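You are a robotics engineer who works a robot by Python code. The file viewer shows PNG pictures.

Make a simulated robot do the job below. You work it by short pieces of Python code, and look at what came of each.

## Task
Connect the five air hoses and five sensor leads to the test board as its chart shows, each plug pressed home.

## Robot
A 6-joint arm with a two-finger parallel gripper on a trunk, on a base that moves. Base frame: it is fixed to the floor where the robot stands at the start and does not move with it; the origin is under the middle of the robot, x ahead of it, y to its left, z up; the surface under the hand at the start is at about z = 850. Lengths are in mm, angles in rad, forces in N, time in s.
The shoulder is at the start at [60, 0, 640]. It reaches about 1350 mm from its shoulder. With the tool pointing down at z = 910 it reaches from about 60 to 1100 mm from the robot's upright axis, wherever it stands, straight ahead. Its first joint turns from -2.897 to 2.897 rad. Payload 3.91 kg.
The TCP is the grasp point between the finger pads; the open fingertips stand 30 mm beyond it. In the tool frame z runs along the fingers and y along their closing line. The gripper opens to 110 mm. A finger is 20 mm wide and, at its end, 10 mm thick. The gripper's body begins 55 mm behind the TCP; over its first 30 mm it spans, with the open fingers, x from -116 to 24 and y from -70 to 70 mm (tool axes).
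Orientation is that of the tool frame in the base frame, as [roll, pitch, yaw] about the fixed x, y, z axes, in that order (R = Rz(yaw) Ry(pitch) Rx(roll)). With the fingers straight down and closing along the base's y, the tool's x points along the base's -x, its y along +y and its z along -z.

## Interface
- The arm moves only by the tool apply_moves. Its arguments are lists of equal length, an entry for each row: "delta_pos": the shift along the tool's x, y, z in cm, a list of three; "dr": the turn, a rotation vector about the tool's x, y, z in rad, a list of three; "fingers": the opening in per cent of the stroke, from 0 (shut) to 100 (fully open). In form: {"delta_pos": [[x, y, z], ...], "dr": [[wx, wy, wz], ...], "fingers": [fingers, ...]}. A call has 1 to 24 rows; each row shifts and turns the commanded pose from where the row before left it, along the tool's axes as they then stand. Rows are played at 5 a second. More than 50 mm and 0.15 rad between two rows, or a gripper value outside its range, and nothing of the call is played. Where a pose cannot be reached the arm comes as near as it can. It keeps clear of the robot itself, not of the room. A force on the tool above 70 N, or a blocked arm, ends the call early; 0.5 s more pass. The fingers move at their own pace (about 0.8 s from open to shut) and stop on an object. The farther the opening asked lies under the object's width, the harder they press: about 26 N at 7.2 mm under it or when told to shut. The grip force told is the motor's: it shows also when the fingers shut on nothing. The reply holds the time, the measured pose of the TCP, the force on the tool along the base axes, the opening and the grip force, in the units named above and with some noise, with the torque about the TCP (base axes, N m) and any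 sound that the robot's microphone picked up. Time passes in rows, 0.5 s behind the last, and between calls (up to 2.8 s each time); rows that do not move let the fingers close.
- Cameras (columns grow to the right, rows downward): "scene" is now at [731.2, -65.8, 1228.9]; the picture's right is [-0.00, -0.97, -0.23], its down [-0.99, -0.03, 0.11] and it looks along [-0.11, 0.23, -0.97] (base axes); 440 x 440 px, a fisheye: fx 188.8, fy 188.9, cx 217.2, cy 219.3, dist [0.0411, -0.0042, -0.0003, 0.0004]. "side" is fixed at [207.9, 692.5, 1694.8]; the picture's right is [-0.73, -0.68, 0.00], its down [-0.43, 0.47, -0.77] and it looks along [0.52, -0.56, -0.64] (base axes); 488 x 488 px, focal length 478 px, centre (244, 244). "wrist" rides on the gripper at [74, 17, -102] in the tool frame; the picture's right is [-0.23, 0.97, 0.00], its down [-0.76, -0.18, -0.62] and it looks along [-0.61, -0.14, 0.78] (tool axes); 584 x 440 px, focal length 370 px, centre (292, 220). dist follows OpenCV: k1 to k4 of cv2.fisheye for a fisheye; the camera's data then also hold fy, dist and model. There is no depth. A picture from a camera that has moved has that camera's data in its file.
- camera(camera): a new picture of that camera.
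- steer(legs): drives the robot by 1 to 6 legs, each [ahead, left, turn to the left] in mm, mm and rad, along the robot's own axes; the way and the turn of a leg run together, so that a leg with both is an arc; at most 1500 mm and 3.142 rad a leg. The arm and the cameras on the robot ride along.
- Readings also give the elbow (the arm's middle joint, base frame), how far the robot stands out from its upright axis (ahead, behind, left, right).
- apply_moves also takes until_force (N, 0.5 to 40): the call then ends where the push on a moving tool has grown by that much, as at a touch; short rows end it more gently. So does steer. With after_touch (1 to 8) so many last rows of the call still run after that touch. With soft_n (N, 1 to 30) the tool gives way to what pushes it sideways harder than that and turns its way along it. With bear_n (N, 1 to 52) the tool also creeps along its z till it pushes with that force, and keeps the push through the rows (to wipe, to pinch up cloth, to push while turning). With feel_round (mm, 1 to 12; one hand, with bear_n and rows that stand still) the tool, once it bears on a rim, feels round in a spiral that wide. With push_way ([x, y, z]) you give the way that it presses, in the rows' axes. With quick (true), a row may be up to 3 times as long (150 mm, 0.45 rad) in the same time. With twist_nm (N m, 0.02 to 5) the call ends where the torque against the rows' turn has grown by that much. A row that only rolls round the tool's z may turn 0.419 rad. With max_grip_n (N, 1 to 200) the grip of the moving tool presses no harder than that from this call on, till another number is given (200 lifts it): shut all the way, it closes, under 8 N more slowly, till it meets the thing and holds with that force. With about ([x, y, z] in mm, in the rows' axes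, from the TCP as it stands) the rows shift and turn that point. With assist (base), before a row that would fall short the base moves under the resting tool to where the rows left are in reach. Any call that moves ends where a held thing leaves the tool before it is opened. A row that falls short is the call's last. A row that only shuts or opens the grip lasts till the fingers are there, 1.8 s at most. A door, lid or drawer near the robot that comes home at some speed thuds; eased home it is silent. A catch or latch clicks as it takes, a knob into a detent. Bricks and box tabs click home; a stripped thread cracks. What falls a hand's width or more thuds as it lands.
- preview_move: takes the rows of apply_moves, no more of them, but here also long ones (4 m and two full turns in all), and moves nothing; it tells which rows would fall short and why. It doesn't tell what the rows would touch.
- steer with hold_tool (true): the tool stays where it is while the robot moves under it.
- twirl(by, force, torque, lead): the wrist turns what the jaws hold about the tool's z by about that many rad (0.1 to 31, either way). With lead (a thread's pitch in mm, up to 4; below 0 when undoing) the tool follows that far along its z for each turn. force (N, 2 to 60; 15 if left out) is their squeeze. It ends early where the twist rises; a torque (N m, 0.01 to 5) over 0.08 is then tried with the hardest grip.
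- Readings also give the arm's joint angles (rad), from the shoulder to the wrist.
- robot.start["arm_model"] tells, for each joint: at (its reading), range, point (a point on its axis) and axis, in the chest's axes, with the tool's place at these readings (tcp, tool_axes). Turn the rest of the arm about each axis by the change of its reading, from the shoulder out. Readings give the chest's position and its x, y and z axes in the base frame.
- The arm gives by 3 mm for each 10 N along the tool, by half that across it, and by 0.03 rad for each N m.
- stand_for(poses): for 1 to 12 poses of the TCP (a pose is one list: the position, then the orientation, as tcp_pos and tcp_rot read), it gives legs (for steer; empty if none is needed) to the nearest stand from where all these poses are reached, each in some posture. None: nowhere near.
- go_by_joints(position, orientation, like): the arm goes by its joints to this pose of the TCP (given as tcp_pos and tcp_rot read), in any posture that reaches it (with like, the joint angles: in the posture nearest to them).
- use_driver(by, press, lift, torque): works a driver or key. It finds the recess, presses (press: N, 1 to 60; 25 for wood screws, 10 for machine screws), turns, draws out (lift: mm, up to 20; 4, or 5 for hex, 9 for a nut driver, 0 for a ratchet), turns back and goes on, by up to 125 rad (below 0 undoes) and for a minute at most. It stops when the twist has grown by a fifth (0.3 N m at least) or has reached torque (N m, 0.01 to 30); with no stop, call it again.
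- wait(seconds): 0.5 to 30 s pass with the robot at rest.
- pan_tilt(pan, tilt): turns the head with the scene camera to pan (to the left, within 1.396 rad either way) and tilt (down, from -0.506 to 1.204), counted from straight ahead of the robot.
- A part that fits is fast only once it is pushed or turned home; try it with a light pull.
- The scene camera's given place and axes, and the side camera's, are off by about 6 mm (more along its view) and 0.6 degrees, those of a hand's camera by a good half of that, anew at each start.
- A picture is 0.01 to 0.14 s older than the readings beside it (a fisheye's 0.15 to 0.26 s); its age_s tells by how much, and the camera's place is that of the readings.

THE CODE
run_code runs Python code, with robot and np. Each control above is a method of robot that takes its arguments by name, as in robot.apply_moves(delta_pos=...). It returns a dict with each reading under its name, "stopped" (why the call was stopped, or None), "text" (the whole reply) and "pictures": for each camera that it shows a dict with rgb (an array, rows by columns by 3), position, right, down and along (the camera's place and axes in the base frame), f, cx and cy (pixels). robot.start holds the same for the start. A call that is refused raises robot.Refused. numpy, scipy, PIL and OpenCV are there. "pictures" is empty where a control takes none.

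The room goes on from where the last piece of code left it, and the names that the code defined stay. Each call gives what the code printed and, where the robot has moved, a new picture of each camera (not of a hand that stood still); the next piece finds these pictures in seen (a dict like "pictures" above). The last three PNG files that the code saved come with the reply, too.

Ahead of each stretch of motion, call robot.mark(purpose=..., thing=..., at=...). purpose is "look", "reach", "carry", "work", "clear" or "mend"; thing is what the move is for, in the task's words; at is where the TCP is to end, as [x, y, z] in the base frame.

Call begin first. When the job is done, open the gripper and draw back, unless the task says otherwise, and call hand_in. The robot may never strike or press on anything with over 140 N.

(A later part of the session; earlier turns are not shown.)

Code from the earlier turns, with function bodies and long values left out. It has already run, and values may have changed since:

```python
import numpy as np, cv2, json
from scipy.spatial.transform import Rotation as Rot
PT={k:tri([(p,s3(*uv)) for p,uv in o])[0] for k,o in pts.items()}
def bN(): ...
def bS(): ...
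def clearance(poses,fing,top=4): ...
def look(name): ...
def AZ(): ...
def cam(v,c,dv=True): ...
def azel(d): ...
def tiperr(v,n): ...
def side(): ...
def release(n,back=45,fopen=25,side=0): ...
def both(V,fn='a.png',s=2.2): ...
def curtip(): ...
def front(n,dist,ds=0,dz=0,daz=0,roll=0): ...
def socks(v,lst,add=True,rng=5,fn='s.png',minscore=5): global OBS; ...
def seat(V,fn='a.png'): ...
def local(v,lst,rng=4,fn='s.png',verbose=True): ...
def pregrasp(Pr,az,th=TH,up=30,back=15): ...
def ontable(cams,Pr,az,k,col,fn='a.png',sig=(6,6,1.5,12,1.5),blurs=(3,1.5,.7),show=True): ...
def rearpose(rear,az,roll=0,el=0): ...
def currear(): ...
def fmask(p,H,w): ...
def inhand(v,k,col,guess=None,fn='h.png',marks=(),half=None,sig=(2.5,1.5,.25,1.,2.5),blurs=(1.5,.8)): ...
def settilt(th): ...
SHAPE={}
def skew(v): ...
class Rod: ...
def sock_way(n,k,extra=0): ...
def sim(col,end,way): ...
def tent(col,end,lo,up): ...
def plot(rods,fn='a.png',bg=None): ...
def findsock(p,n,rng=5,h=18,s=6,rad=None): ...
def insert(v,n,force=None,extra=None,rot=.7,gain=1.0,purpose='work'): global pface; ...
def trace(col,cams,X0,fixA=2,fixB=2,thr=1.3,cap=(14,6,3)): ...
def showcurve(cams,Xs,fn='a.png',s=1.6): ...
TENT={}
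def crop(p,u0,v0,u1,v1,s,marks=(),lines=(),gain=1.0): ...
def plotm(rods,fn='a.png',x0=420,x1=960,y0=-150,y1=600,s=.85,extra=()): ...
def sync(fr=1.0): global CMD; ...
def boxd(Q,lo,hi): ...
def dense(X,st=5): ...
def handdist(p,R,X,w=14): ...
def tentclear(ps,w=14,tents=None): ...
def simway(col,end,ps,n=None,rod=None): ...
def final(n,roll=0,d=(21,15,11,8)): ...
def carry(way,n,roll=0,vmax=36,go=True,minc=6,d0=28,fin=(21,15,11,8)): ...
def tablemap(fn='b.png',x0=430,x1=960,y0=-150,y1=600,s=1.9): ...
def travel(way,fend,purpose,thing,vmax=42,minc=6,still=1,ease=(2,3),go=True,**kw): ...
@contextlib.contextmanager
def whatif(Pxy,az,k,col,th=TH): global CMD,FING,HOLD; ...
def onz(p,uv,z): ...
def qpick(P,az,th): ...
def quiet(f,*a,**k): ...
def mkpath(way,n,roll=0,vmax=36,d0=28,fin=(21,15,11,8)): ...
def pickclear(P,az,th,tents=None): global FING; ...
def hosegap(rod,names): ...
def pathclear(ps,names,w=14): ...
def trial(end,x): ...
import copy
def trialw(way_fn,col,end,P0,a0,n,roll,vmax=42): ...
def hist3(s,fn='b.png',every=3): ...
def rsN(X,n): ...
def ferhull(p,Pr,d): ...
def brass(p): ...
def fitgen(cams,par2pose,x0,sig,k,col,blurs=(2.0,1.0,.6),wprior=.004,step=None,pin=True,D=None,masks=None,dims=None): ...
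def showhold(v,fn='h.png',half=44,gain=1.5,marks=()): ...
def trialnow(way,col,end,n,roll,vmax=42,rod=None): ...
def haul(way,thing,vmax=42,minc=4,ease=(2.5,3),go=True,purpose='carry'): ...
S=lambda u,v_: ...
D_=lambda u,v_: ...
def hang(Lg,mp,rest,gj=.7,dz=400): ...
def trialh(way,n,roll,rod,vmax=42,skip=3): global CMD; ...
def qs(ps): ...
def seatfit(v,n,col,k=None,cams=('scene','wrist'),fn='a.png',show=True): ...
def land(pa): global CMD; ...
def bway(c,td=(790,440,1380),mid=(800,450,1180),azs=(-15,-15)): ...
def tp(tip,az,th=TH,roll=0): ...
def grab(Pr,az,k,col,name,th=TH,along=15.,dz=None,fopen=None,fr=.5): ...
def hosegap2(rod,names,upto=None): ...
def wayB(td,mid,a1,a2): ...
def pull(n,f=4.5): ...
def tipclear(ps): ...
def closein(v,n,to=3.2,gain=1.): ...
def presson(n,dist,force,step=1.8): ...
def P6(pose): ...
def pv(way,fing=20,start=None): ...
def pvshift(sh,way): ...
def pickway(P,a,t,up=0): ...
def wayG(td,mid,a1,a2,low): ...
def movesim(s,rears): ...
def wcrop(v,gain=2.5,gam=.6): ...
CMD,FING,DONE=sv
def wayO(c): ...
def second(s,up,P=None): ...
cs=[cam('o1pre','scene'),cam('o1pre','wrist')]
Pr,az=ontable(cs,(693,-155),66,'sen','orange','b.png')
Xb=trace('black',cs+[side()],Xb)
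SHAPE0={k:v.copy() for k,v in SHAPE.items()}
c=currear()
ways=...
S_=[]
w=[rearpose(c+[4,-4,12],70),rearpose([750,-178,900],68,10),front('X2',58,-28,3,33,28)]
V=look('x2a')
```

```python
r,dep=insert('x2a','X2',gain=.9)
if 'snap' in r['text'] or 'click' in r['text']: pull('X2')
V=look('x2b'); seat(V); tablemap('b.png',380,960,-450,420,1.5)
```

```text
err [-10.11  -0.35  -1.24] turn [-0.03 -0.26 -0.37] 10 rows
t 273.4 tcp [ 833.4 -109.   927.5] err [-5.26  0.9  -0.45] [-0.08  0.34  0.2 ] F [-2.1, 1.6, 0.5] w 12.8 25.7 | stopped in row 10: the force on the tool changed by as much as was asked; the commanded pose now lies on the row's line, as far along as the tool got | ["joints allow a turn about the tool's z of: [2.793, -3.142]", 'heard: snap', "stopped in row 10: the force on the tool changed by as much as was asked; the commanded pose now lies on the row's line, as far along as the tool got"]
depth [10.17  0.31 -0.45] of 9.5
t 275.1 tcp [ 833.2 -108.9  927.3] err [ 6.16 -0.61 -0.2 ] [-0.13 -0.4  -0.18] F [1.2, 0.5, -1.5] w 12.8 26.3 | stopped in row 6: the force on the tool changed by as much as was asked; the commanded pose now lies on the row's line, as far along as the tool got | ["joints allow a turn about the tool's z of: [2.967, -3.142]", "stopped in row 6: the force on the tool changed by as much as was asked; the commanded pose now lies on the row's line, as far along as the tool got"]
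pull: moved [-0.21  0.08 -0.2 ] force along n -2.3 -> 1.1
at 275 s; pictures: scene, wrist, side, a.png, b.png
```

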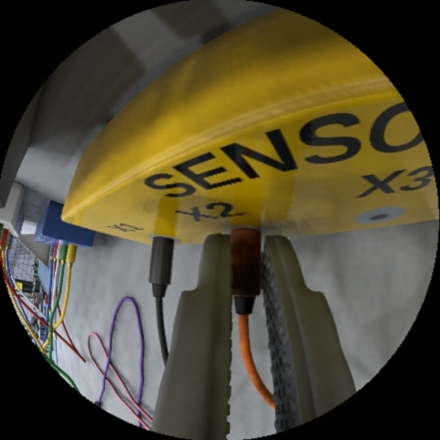

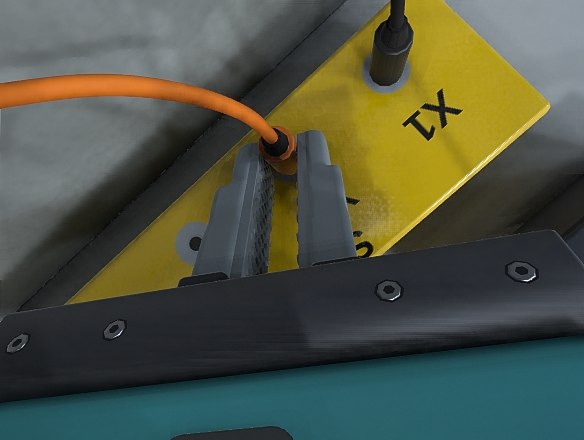

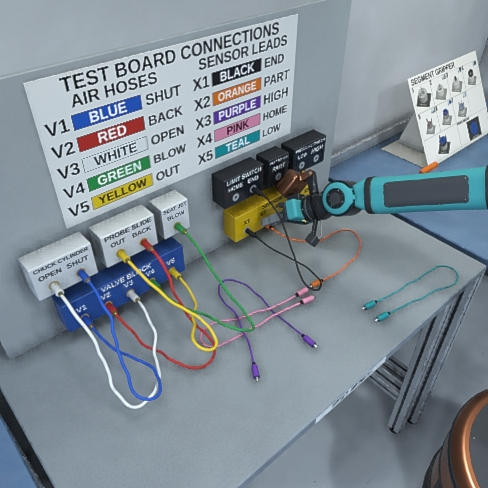

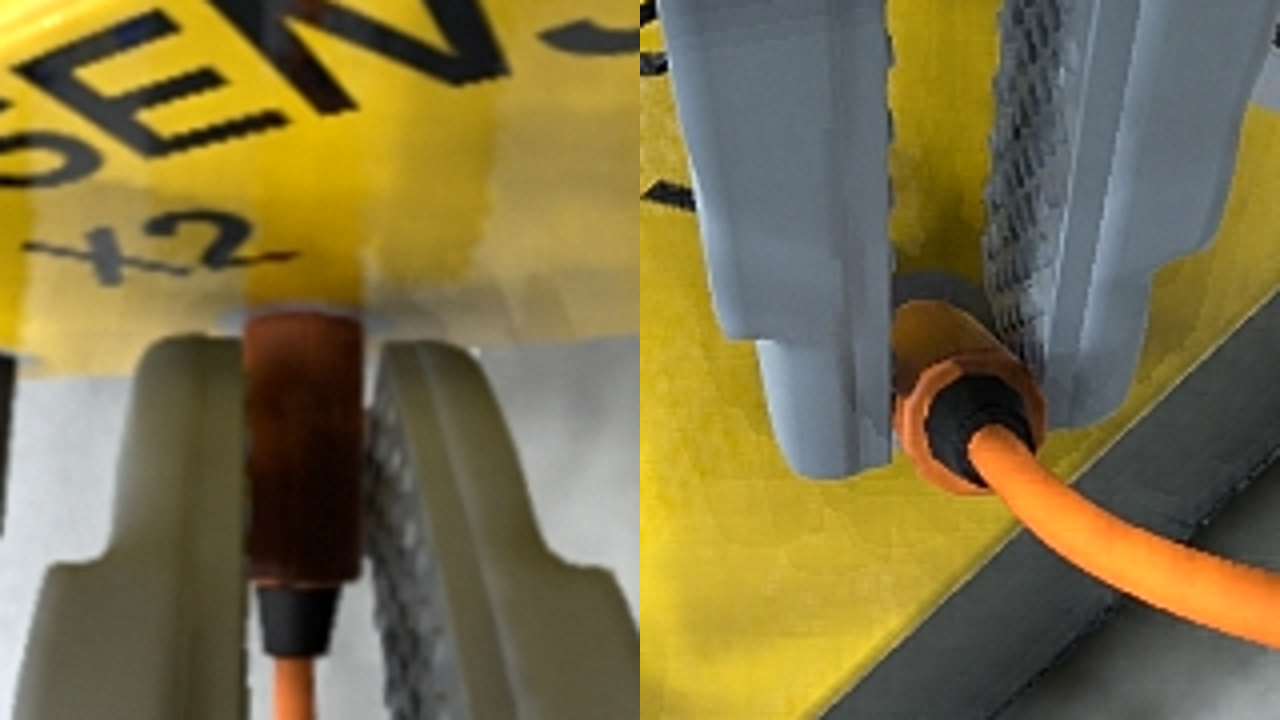

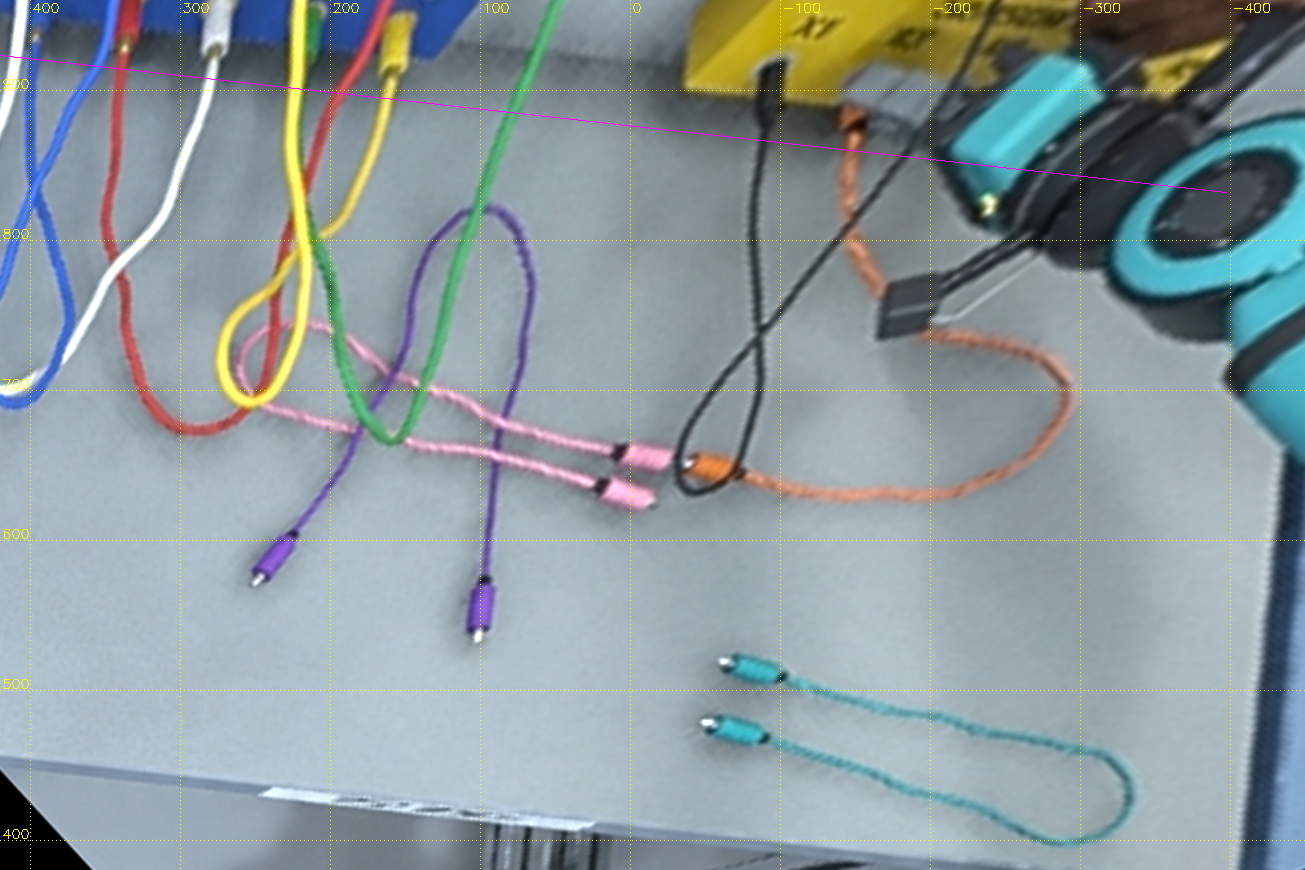

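```python
release('X2',fopen=24)
pre=pregrasp((648,-62),80,50,up=22,back=28)
way=[tp((740,-130,950),20,49,18),tp((670,-125,915),62,50,3),pre]
travel(way,24,'reach','orange sensor lead plug',still=2)
V=look('o2pre'); both(V); cs=[cam('o2pre','scene'),cam('o2pre','wrist')]; Pr,az=ontable(cs,(648,-62),80,'sen','orange','b.png')
```

```text
t 277.0 tcp [ 789.6 -119.8  953. ] err [-2.43  0.74  0.52] [0.07 0.09 0.  ] F [0.4, -0.1, -0.2] w 26.6 0.0 | None | ["joints allow a turn about the tool's z of: [2.793, -3.142]"]
14 rows [(('fing', 'table'), (23.3, 13)), (('fing', 'X2'), (32.8, 0)), (('wcam', 'table'), (40.6, 13))] every row is in reach
black . . . . . . . . . . . . 24f 15f
t 280.4 tcp [641.9 -97.9 902.9] err [-0.03 -1.45  2.66] [ 0.25 -0.02 -0.07] F [0.2, 0.5, 0.6] w 26.6 0.1 | None | ['mean force: [0.11, 0.04, 0.11]', "joints allow a turn about the tool's z of: [4.712, -1.222]"]
orange rear [647.69 -65.17 857.3 ] mid z 857.43 az,el [77.68  0.54] score 4.4
at 280 s; pictures: scene, wrist, side, a.png, b.png
```

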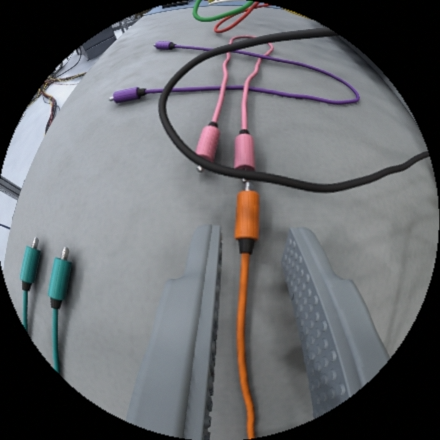

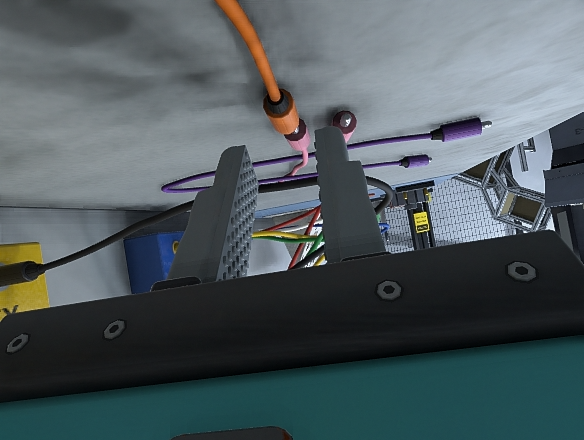

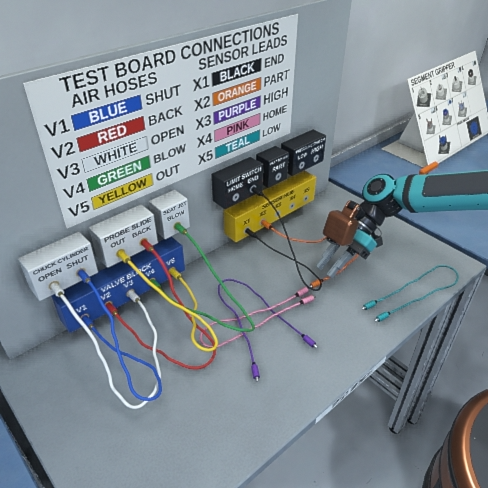

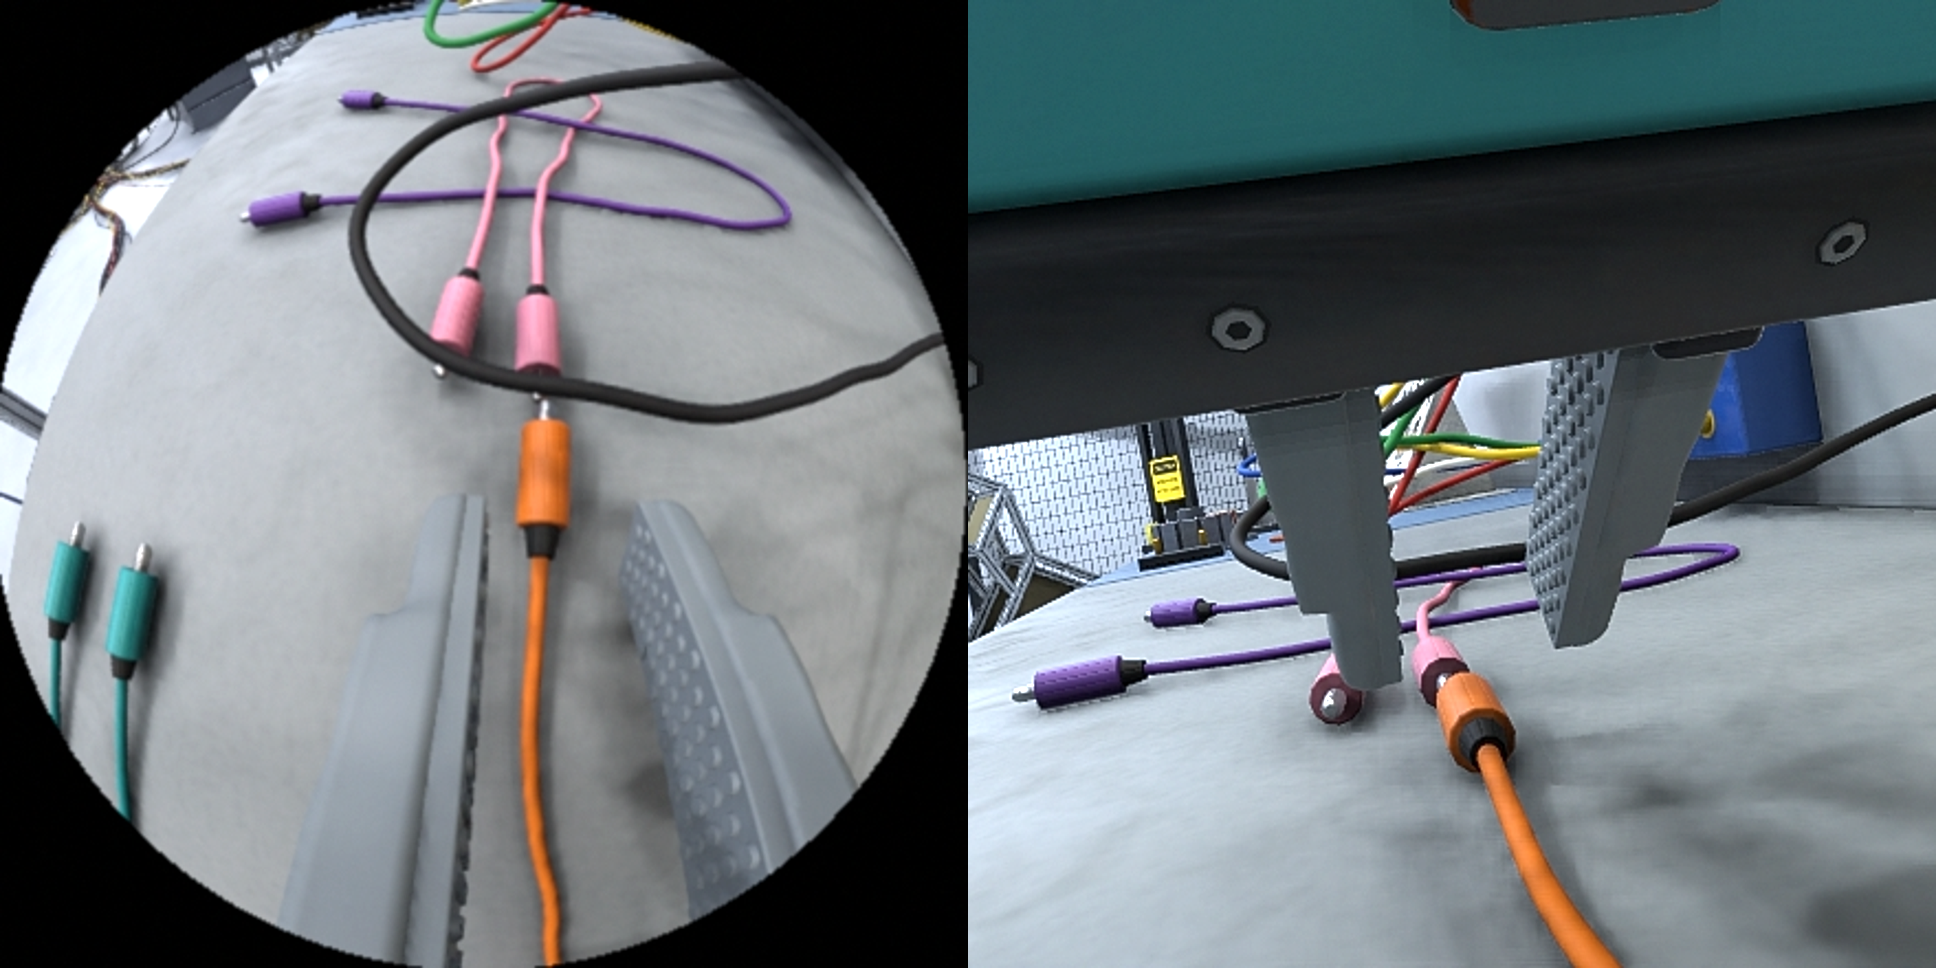

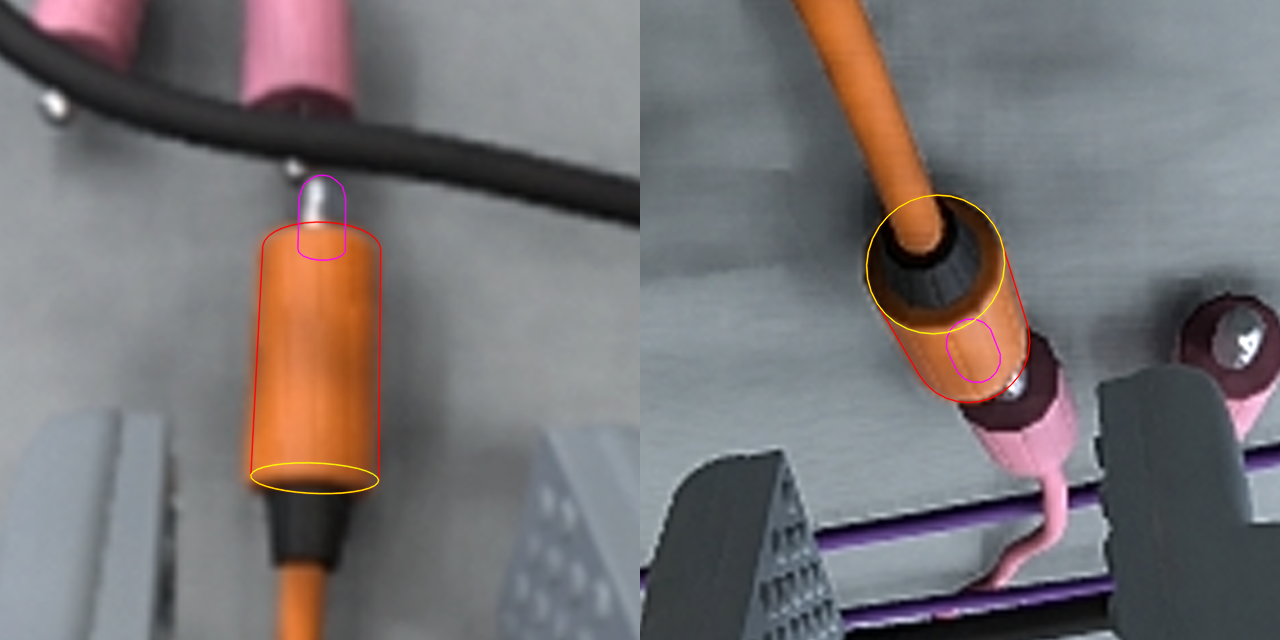

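```python
TEAL=[ontable(cs,(515,-90),78,'sen','teal',show=False),ontable(cs,(474,-80),80,'sen','teal',show=False)]
r=grab(Pr,az,'sen','orange','o2held',th=50,along=13.5,dz=0,fr=.8)
c=currear()
way=[rearpose(c+[-2,-14,6],77),rearpose([655,-115,900],62),rearpose([715,-140,990],22),front('PART',60,2,-3,4)]
ps=carry(way,'PART',0,go=False)
```

```text
teal rear [508.9  -92.49 856.25] mid z 856.57 az,el [70.28  1.39] score 1.89
teal rear [468.08 -81.37 856.75] mid z 857.03 az,el [69.27  1.17] score 1.87
[(('fing', 'table'), (1.3, 3)), (('wcam', 'table'), (18.6, 3)), (('body', 'table'), (45.2, 3)), (('head', 'table'), (96.0, 3)), (('wrist', 'table'), (99.4, 3))]
black 10f 5f 9f 12f
t 282.7 tcp [645.4 -75.5 877.7] err [-0.26 -1.07 -0.54] [0.13 0.22 0.05] F [-0.2, -0.2, 0.2] w 12.1 25.8 | None | ['mean force: [0.0, -0.01, -0.37]', "joints allow a turn about the tool's z of: [4.712, -1.222]"]
change fwd,up,side,yaw,pitch [-0.77  1.3   0.21  0.24  0.19] score 2.52
hold rear [10.16  0.17 19.89] tilt 49.8 yaw 0.2
(array([647.  , -66.91, 857.14]), array([78. ,  0.3]))
17 rows [(('fing', 'table'), (6.2, 0)), (('fing', 'upX'), (23.7, 16)), (('wcam', 'table'), (24.0, 0))] every row is in reach
black 17p 8p 17p 33p . . . . . . . . . . . . .
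at 283 s; pictures: scene, wrist, side, h.png
```

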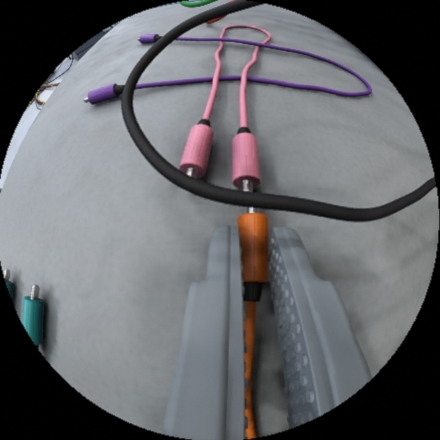

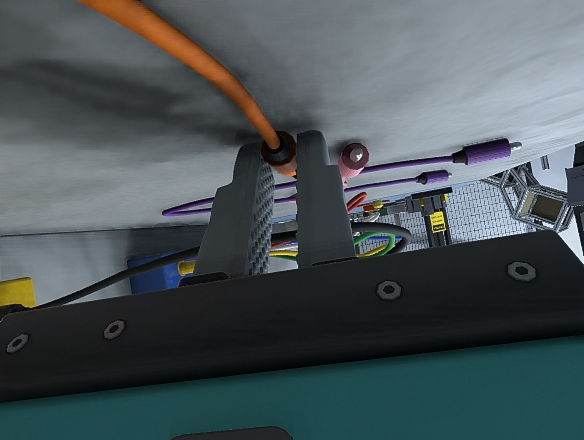

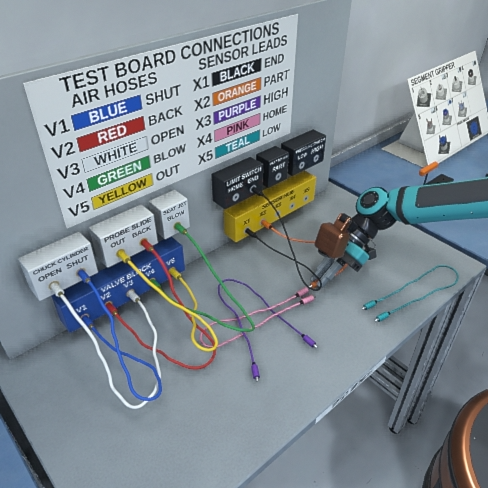

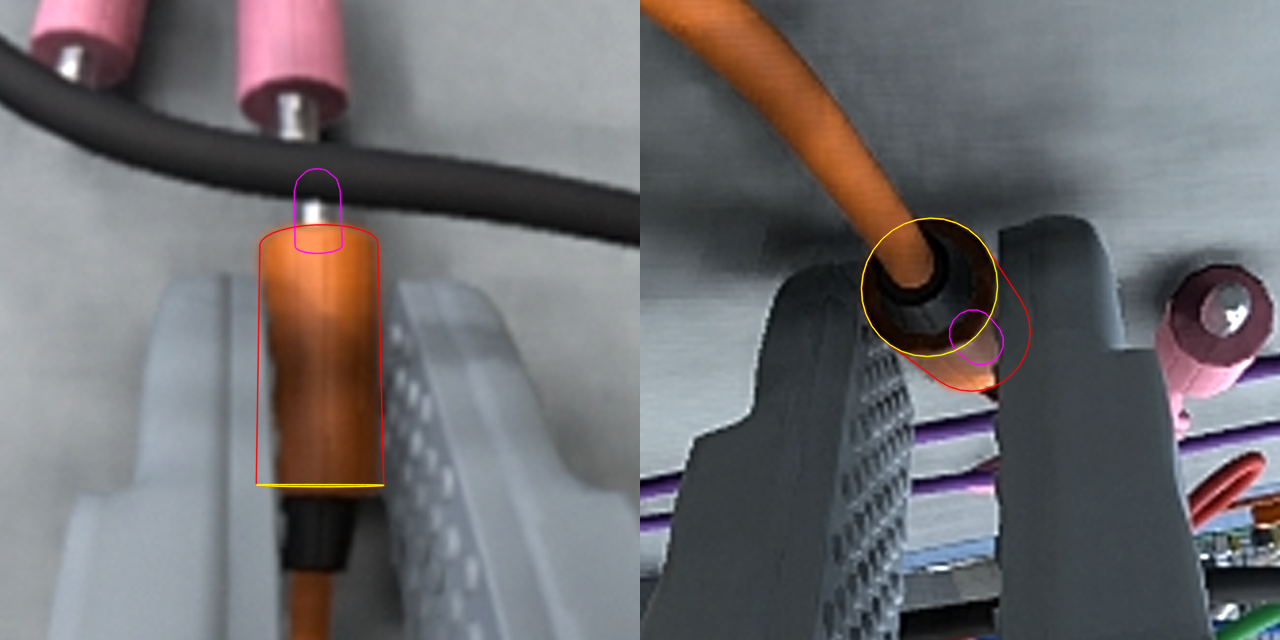

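```python
def second(s,up,roll=0):
    s=copy.deepcopy(s); X=s.X(); e0=X[-2]+9*s.R[-1][:,0]; R0=s.R[-1].copy(); a0=azel(R0[:,0])[0]; e1=PT[up]-27*bN()
    for a in np.r_[np.linspace(0,1,25),np.ones(10)]:
        Rz=Rot.from_euler('z',(AZ()-a0)*a,degrees=True).as_matrix(); Re=Rz@R0; dd=Re[:,0]; Re=Rot.from_rotvec(dd*np.radians(roll)*a).as_matrix()@Re; s.step(s.p0,s.R[0].copy(),endpose=(e0+(e1-e0)*a,dd,Re))
    return s
T=[second(S_[2],'PART',ro) for ro in (-35,0,35)]
for s in T:
    X=s.X()[:-1]; print(X[::3].round(0).tolist())
    for n,ro in (('X3',40),('X4',20)): print(n,end=' '); tentclear([front(n,a,roll=ro) for a in (60,30,8,-9.5)],tents={'o':X}); print()
```

```text
[[838.0, -99.0, 910.0], [787.0, -99.0, 908.0], [728.0, -122.0, 901.0], [673.0, -154.0, 899.0], [613.0, -157.0, 911.0], [634.0, -118.0, 938.0], [691.0, -131.0, 964.0], [745.0, -142.0, 996.0], [802.0, -146.0, 1024.0]]
X3 o -4b -15b -16b -13b

X4 o 7b 7b 9b 10b

[[838.0, -99.0, 910.0], [787.0, -98.0, 907.0], [728.0, -121.0, 898.0], [674.0, -155.0, 892.0], [615.0, -165.0, 905.0], [630.0, -130.0, 942.0], [690.0, -137.0, 965.0], [745.0, -145.0, 995.0], [802.0, -146.0, 1024.0]]
X3 o -11c -16b -19b -15b

X4 o 1b 3b 5b 7b

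[[838.0, -99.0, 910.0], [787.0, -98.0, 907.0], [728.0, -119.0, 896.0], [675.0, -153.0, 886.0], [616.0, -171.0, 899.0], [629.0, -143.0, 943.0], [689.0, -144.0, 965.0], [746.0, -146.0, 995.0], [802.0, -147.0, 1024.0]]
X3 o -10b -16b -20b -16b

X4 o -2b -1b 2b 5b
at 283 s; pictures: none, as the robot has not moved
```

```python
way=[rearpose(c+[-3,-16,5],77),rearpose([652,-118,895],62),rearpose([715,-142,990],22),front('PART',60,2,-3,4)]
carry(way,'PART',0,minc=4)
V=look('pa'); both(V)
local('pa',[('scene','PART'),('scene','LOW'),('wrist','LOW'),('wrist','HOME'),('wrist','X3')])
print(inhand('pa','sen','orange',marks=[PT['PART']],half=40,sig=(1.5,1,.25,1,1.5))); print(tiperr('pa','PART'))
```

```text
17 rows [(('fing', 'table'), (4.7, 0)), (('wcam', 'table'), (22.4, 0)), (('fing', 'upX'), (23.7, 16))] every row is in reach
black 18p 12p 20p 33p . . . . . . . . . . . . .
t 286.7 tcp [ 806.2 -144.2 1049.4] err [-0.17  2.41 -0.76] [0.14 0.06 0.05] F [-0.6, -0.3, -1.2] w 12.0 25.9 | None | ["joints allow a turn about the tool's z of: [2.269, -3.665]"]
local pa [('s', 'PART'), ('s', 'LOW'), ('w', 'LOW')] dv [-0.78 -1.33  0.08] [-0.  0. -0.] dh [-0.14 -0.18 -0.11] res px [0.1, 0.0, -0.1, 0.0, 0.1, 0.1]
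change fwd,up,side,yaw,pitch [-0.53 -0.39  0.14 -0.19  0.33] score 2.7
hold rear [10.83  0.17 19.77] tilt 49.5 yaw -0.2
(array([ 813.48, -146.24, 1028.44]), array([-6.7,  0.2]))
[-9.63  0.78 -0.97]
at 287 s; pictures: scene, wrist, side, a.png, s.png, h.png
```

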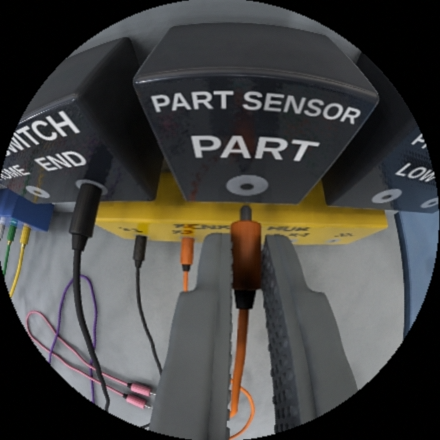

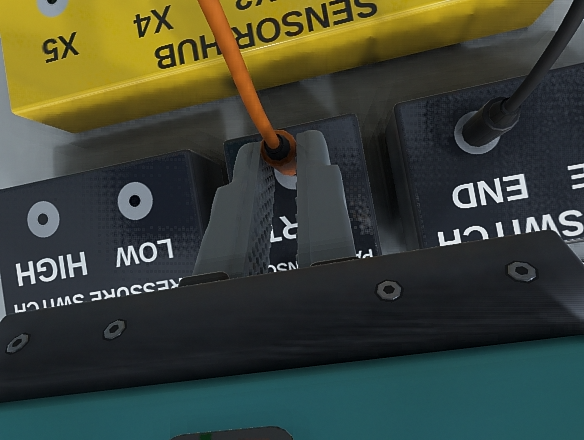

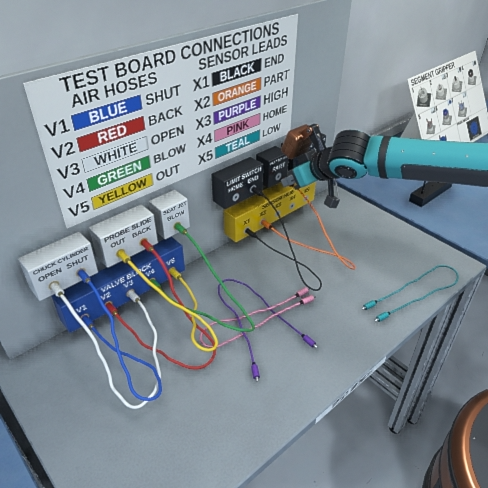

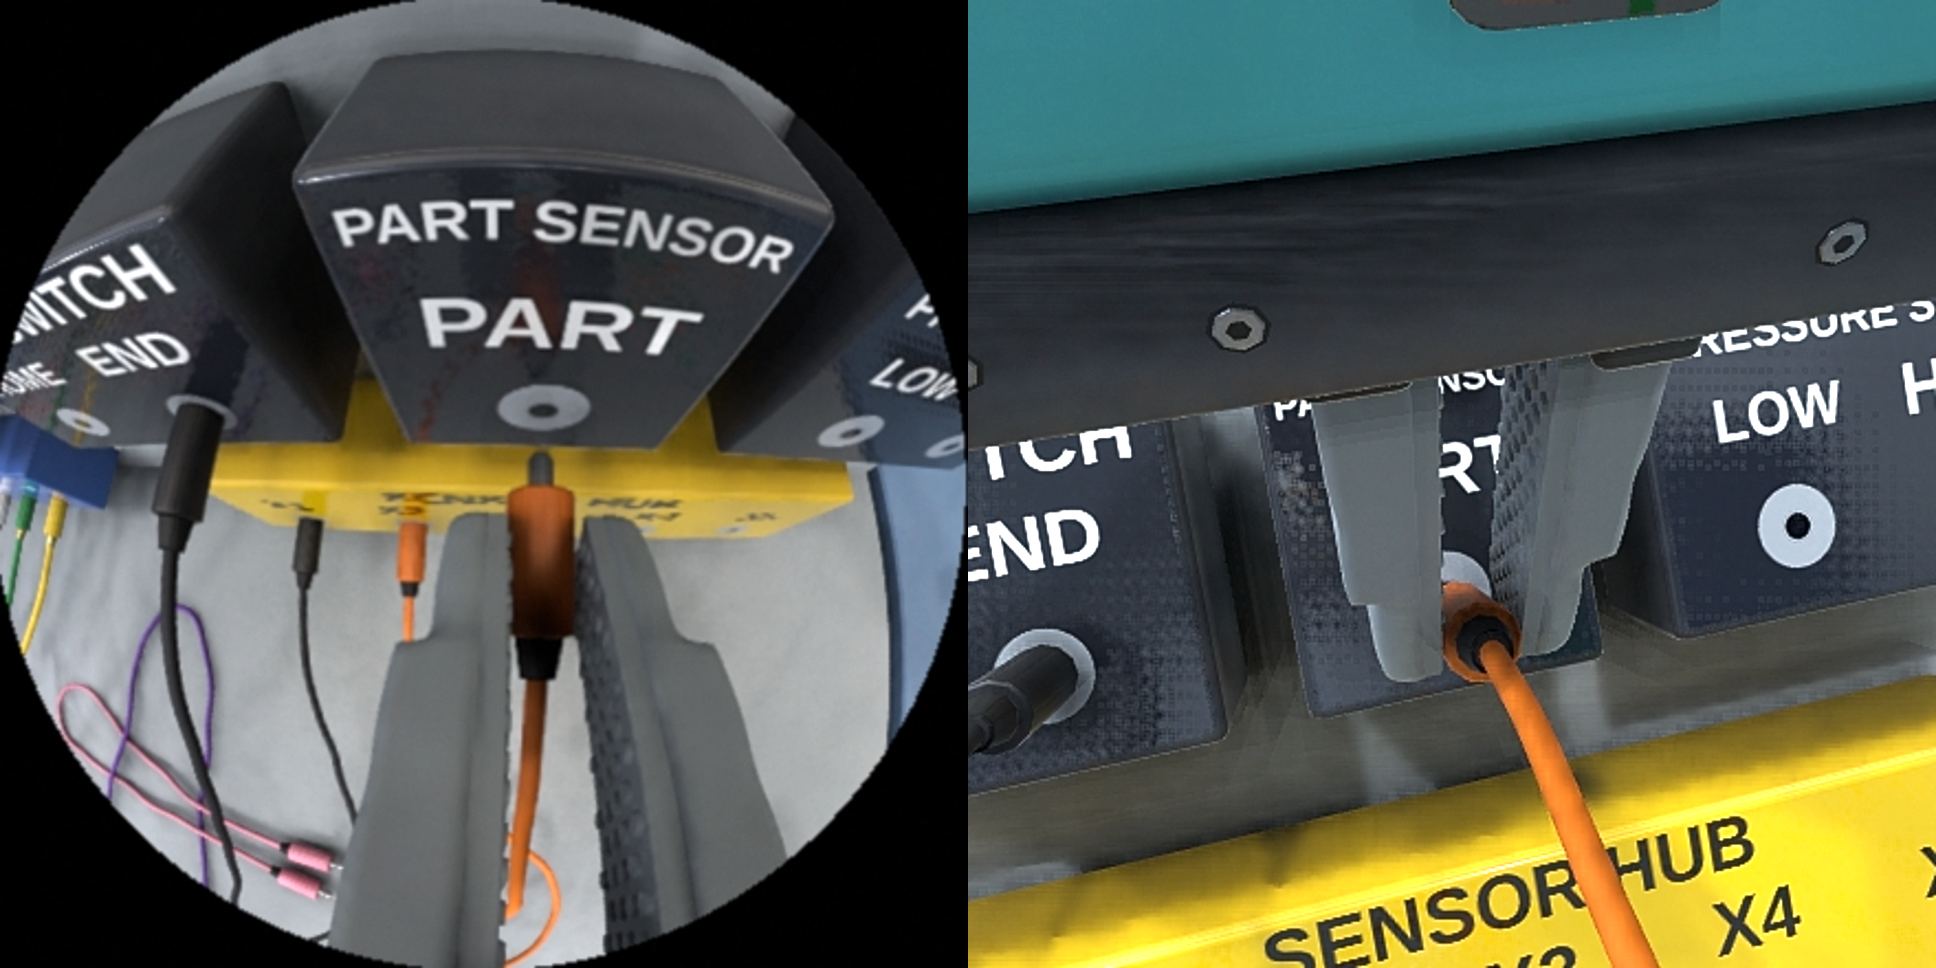

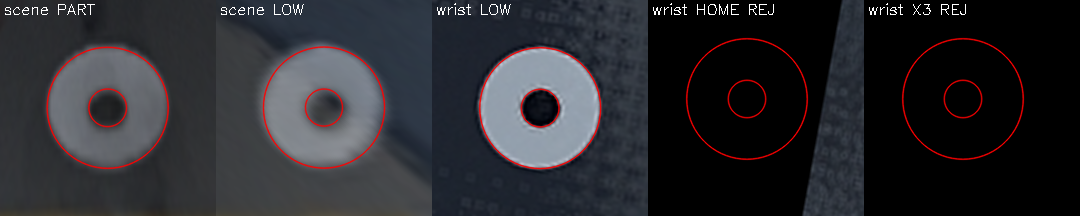

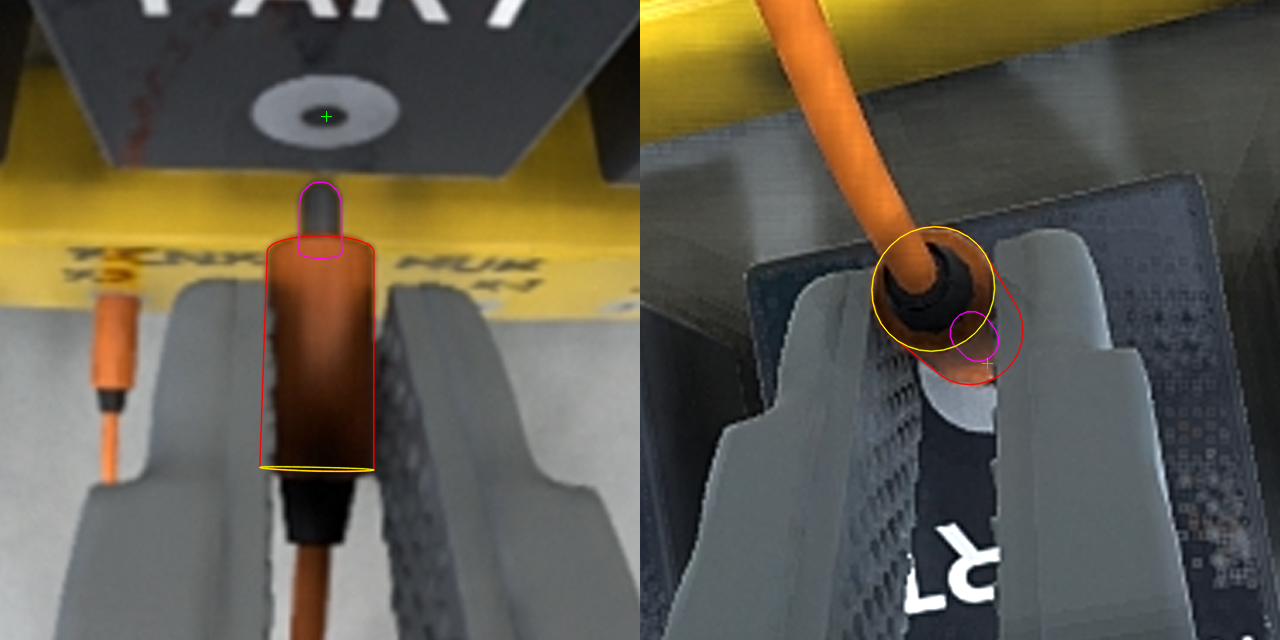

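```python
r,dep=insert('pa','PART',gain=.9)
if 'snap' in r['text']: pull('PART')
V=look('pb'); seat(V); tablemap('b.png',380,960,-450,420,1.5)
```

```text
err [-9.63  0.7  -0.87] turn [0.02 0.17 0.26] 10 rows
t 289.1 tcp [ 826.4 -148.3 1050.8] err [-4.74 -0.42  0.39] [ 0.01  0.4  -0.31] F [-13.7, -0.3, -3.4] w 12.0 26.1 | None | ["joints allow a turn about the tool's z of: [2.269, -3.665]", 'heard: snap']
depth [10.84 -0.94  0.39] of 9.5
t 290.7 tcp [ 826.2 -148.4 1050.4] err [10.79 -1.32 -0.4 ] [ 0.01 -0.52  0.09] F [1.1, 0.7, -2.2] w 12.0 25.5 | stopped in row 5: the force on the tool changed by as much as was asked; the commanded pose now lies on the row's line, as far along as the tool got | ["joints allow a turn about the tool's z of: [2.269, -3.665]", "stopped in row 5: the force on the tool changed by as much as was asked; the commanded pose now lies on the row's line, as far along as the tool got"]
pull: moved [-0.19 -0.12 -0.4 ] force along n -13.6 -> 1.0
at 291 s; pictures: scene, wrist, side, a.png, b.png
```

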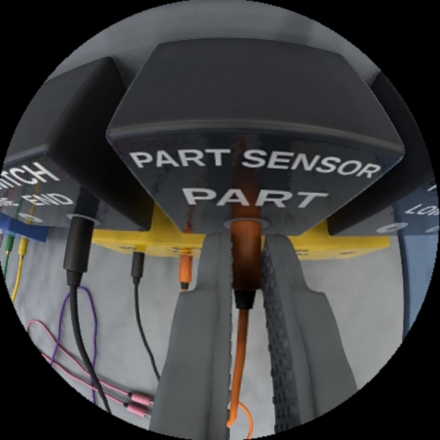

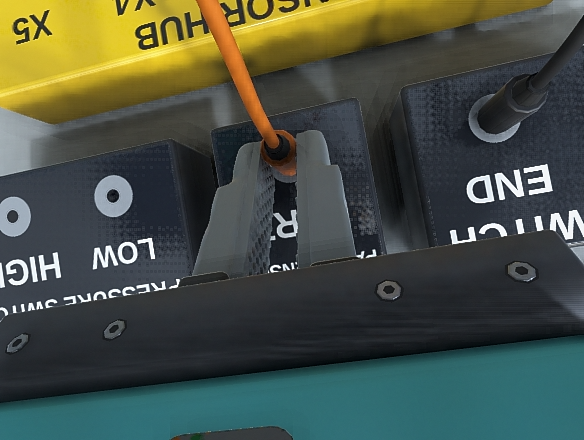

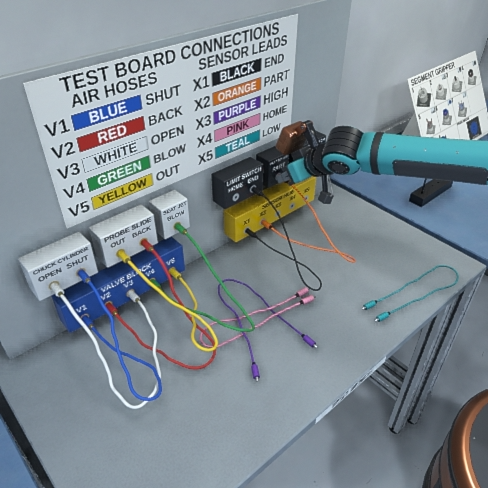

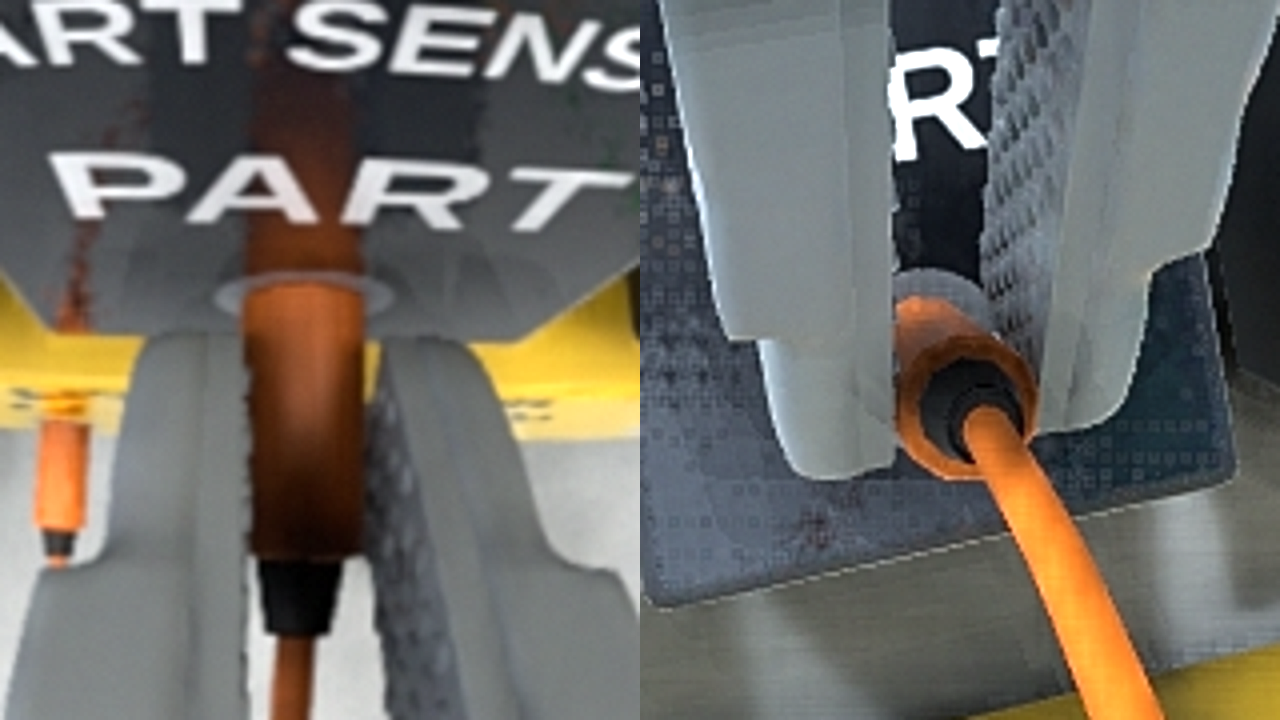

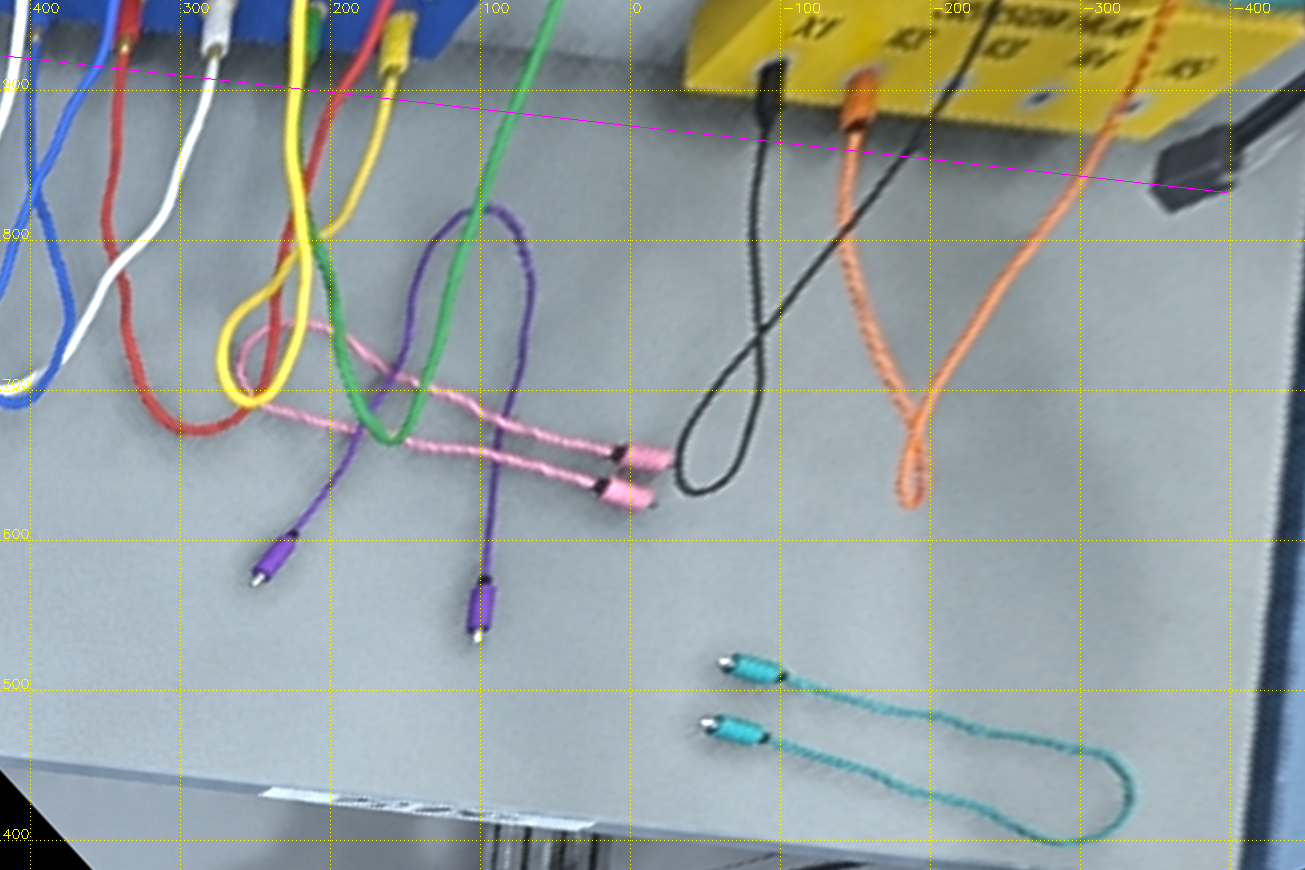

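```python
if 'PART' not in DONE: DONE.append('PART')
cs=[cam('pb','scene'),cam('pb','wrist'),side()]
X,L=rsN(T[1].X()[:-1],25); X=trace('orange',cs+[cam('pa','scene')][:0],X); TENT['orange']=X; print(X[::2].round(0).tolist())
c2=[cam('o2pre','scene'),cam('o1pre','scene'),cam('o2pre','wrist'),side()]
Pu0=np.array([[600,226],[625,207],[655,187],[690,168],[725,150],[770,146],[805,130],[822,97],[797,69],[750,68],[705,78],[665,88],[620,92],[570,97]],float)
Pu,L=rsN(np.c_[Pu0,np.full(len(Pu0),854.)],27); Pu=trace('purple',c2,Pu,fixA=0,fixB=0,cap=(6,3)); print(L,Pu[::2].round(0).tolist())
Pk0=np.array([[661,6],[668,45],[680,85],[698,125],[716,165],[740,200],[742,235],[718,260],[692,250],[681,210],[668,165],[662,120],[655,80],[646,45],[638,19]],float)
Pk,L=rsN(np.c_[Pk0,np.full(len(Pk0),854.)],27); Pk=trace('pink',c2,Pk,fixA=1,fixB=1,cap=(6,3)); print(L,Pk[::2].round(0).tolist())
showcurve([c2[0],cs[0],cs[2]],[Pu,Pk,X],'c.png',s=1.45)
print(ontable([c2[0],c2[2]],(600,226),140,'sen','purple','b.png'),ontable([c2[0],c2[2]],(570,97),178,'sen','purple',show=False))
print({k:np.linalg.norm(np.diff(v,axis=0),axis=1).sum().round() for k,v in SHAPE.items()}); print(SHAPE['purple'].round(0)[:,:2].tolist(),SHAPE['pink'].round(0)[:,:2].tolist())
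```

```text
[[838.0, -99.0, 910.0], [803.0, -105.0, 896.0], [790.0, -134.0, 867.0], [756.0, -156.0, 856.0], [717.0, -148.0, 873.0], [678.0, -150.0, 887.0], [637.0, -158.0, 890.0], [652.0, -133.0, 914.0], [689.0, -137.0, 936.0], [717.0, -138.0, 968.0], [743.0, -137.0, 1002.0], [781.0, -143.0, 1020.0], [823.0, -148.0, 1028.0]]
534.7235861842498 [[597.0, 229.0, 857.0], [631.0, 205.0, 858.0], [666.0, 183.0, 856.0], [703.0, 162.0, 858.0], [743.0, 148.0, 856.0], [784.0, 138.0, 853.0], [820.0, 112.0, 853.0], [816.0, 75.0, 853.0], [775.0, 64.0, 852.0], [733.0, 68.0, 852.0], [693.0, 78.0, 853.0], [652.0, 87.0, 853.0], [610.0, 92.0, 854.0], [568.0, 96.0, 861.0]]
546.7915830525818 [[661.0, 6.0, 854.0], [669.0, 47.0, 853.0], [681.0, 87.0, 855.0], [701.0, 125.0, 854.0], [719.0, 163.0, 852.0], [745.0, 197.0, 854.0], [746.0, 239.0, 852.0], [710.0, 256.0, 853.0], [687.0, 222.0, 852.0], [677.0, 180.0, 848.0], [666.0, 139.0, 850.0], [660.0, 97.0, 854.0], [646.0, 58.0, 849.0], [638.0, 19.0, 854.0]]
purple rear [593.17 230.7  859.21] mid z 858.24 az,el [120.24  -4.13] score 3.99
purple rear [568.33 101.07 857.52] mid z 857.84 az,el [175.23   1.34] score 4.04
(array([593.17, 230.7 , 858.24]), np.float64(120.2425456969435)) (array([568.33, 101.07, 857.84]), np.float64(175.22676651291638))
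{'black': np.float64(543.0), 'red': np.float64(549.0), 'yellow': np.float64(558.0), 'white': np.float64(557.0), 'blue': np.float64(558.0), 'pink': np.float64(559.0), 'purple': np.float64(531.0), 'green': np.float64(529.0), 'orange': np.float64(529.0), 'teal': np.float64(534.0)}
[[581.0, 139.0], [628.0, 128.0], [685.0, 122.0], [743.0, 118.0], [775.0, 121.0], [810.0, 104.0], [824.0, 79.0], [812.0, 57.0], [767.0, 53.0], [718.0, 66.0], [669.0, 82.0], [624.0, 92.0], [574.0, 100.0]] [[655.0, 2.0], [670.0, 51.0], [689.0, 100.0], [710.0, 149.0], [736.0, 186.0], [745.0, 219.0], [735.0, 248.0], [710.0, 258.0], [687.0, 244.0], [671.0, 191.0], [652.0, 133.0], [642.0, 76.0], [618.0, 17.0]]
at 291 s; pictures: c.png, b.png
```

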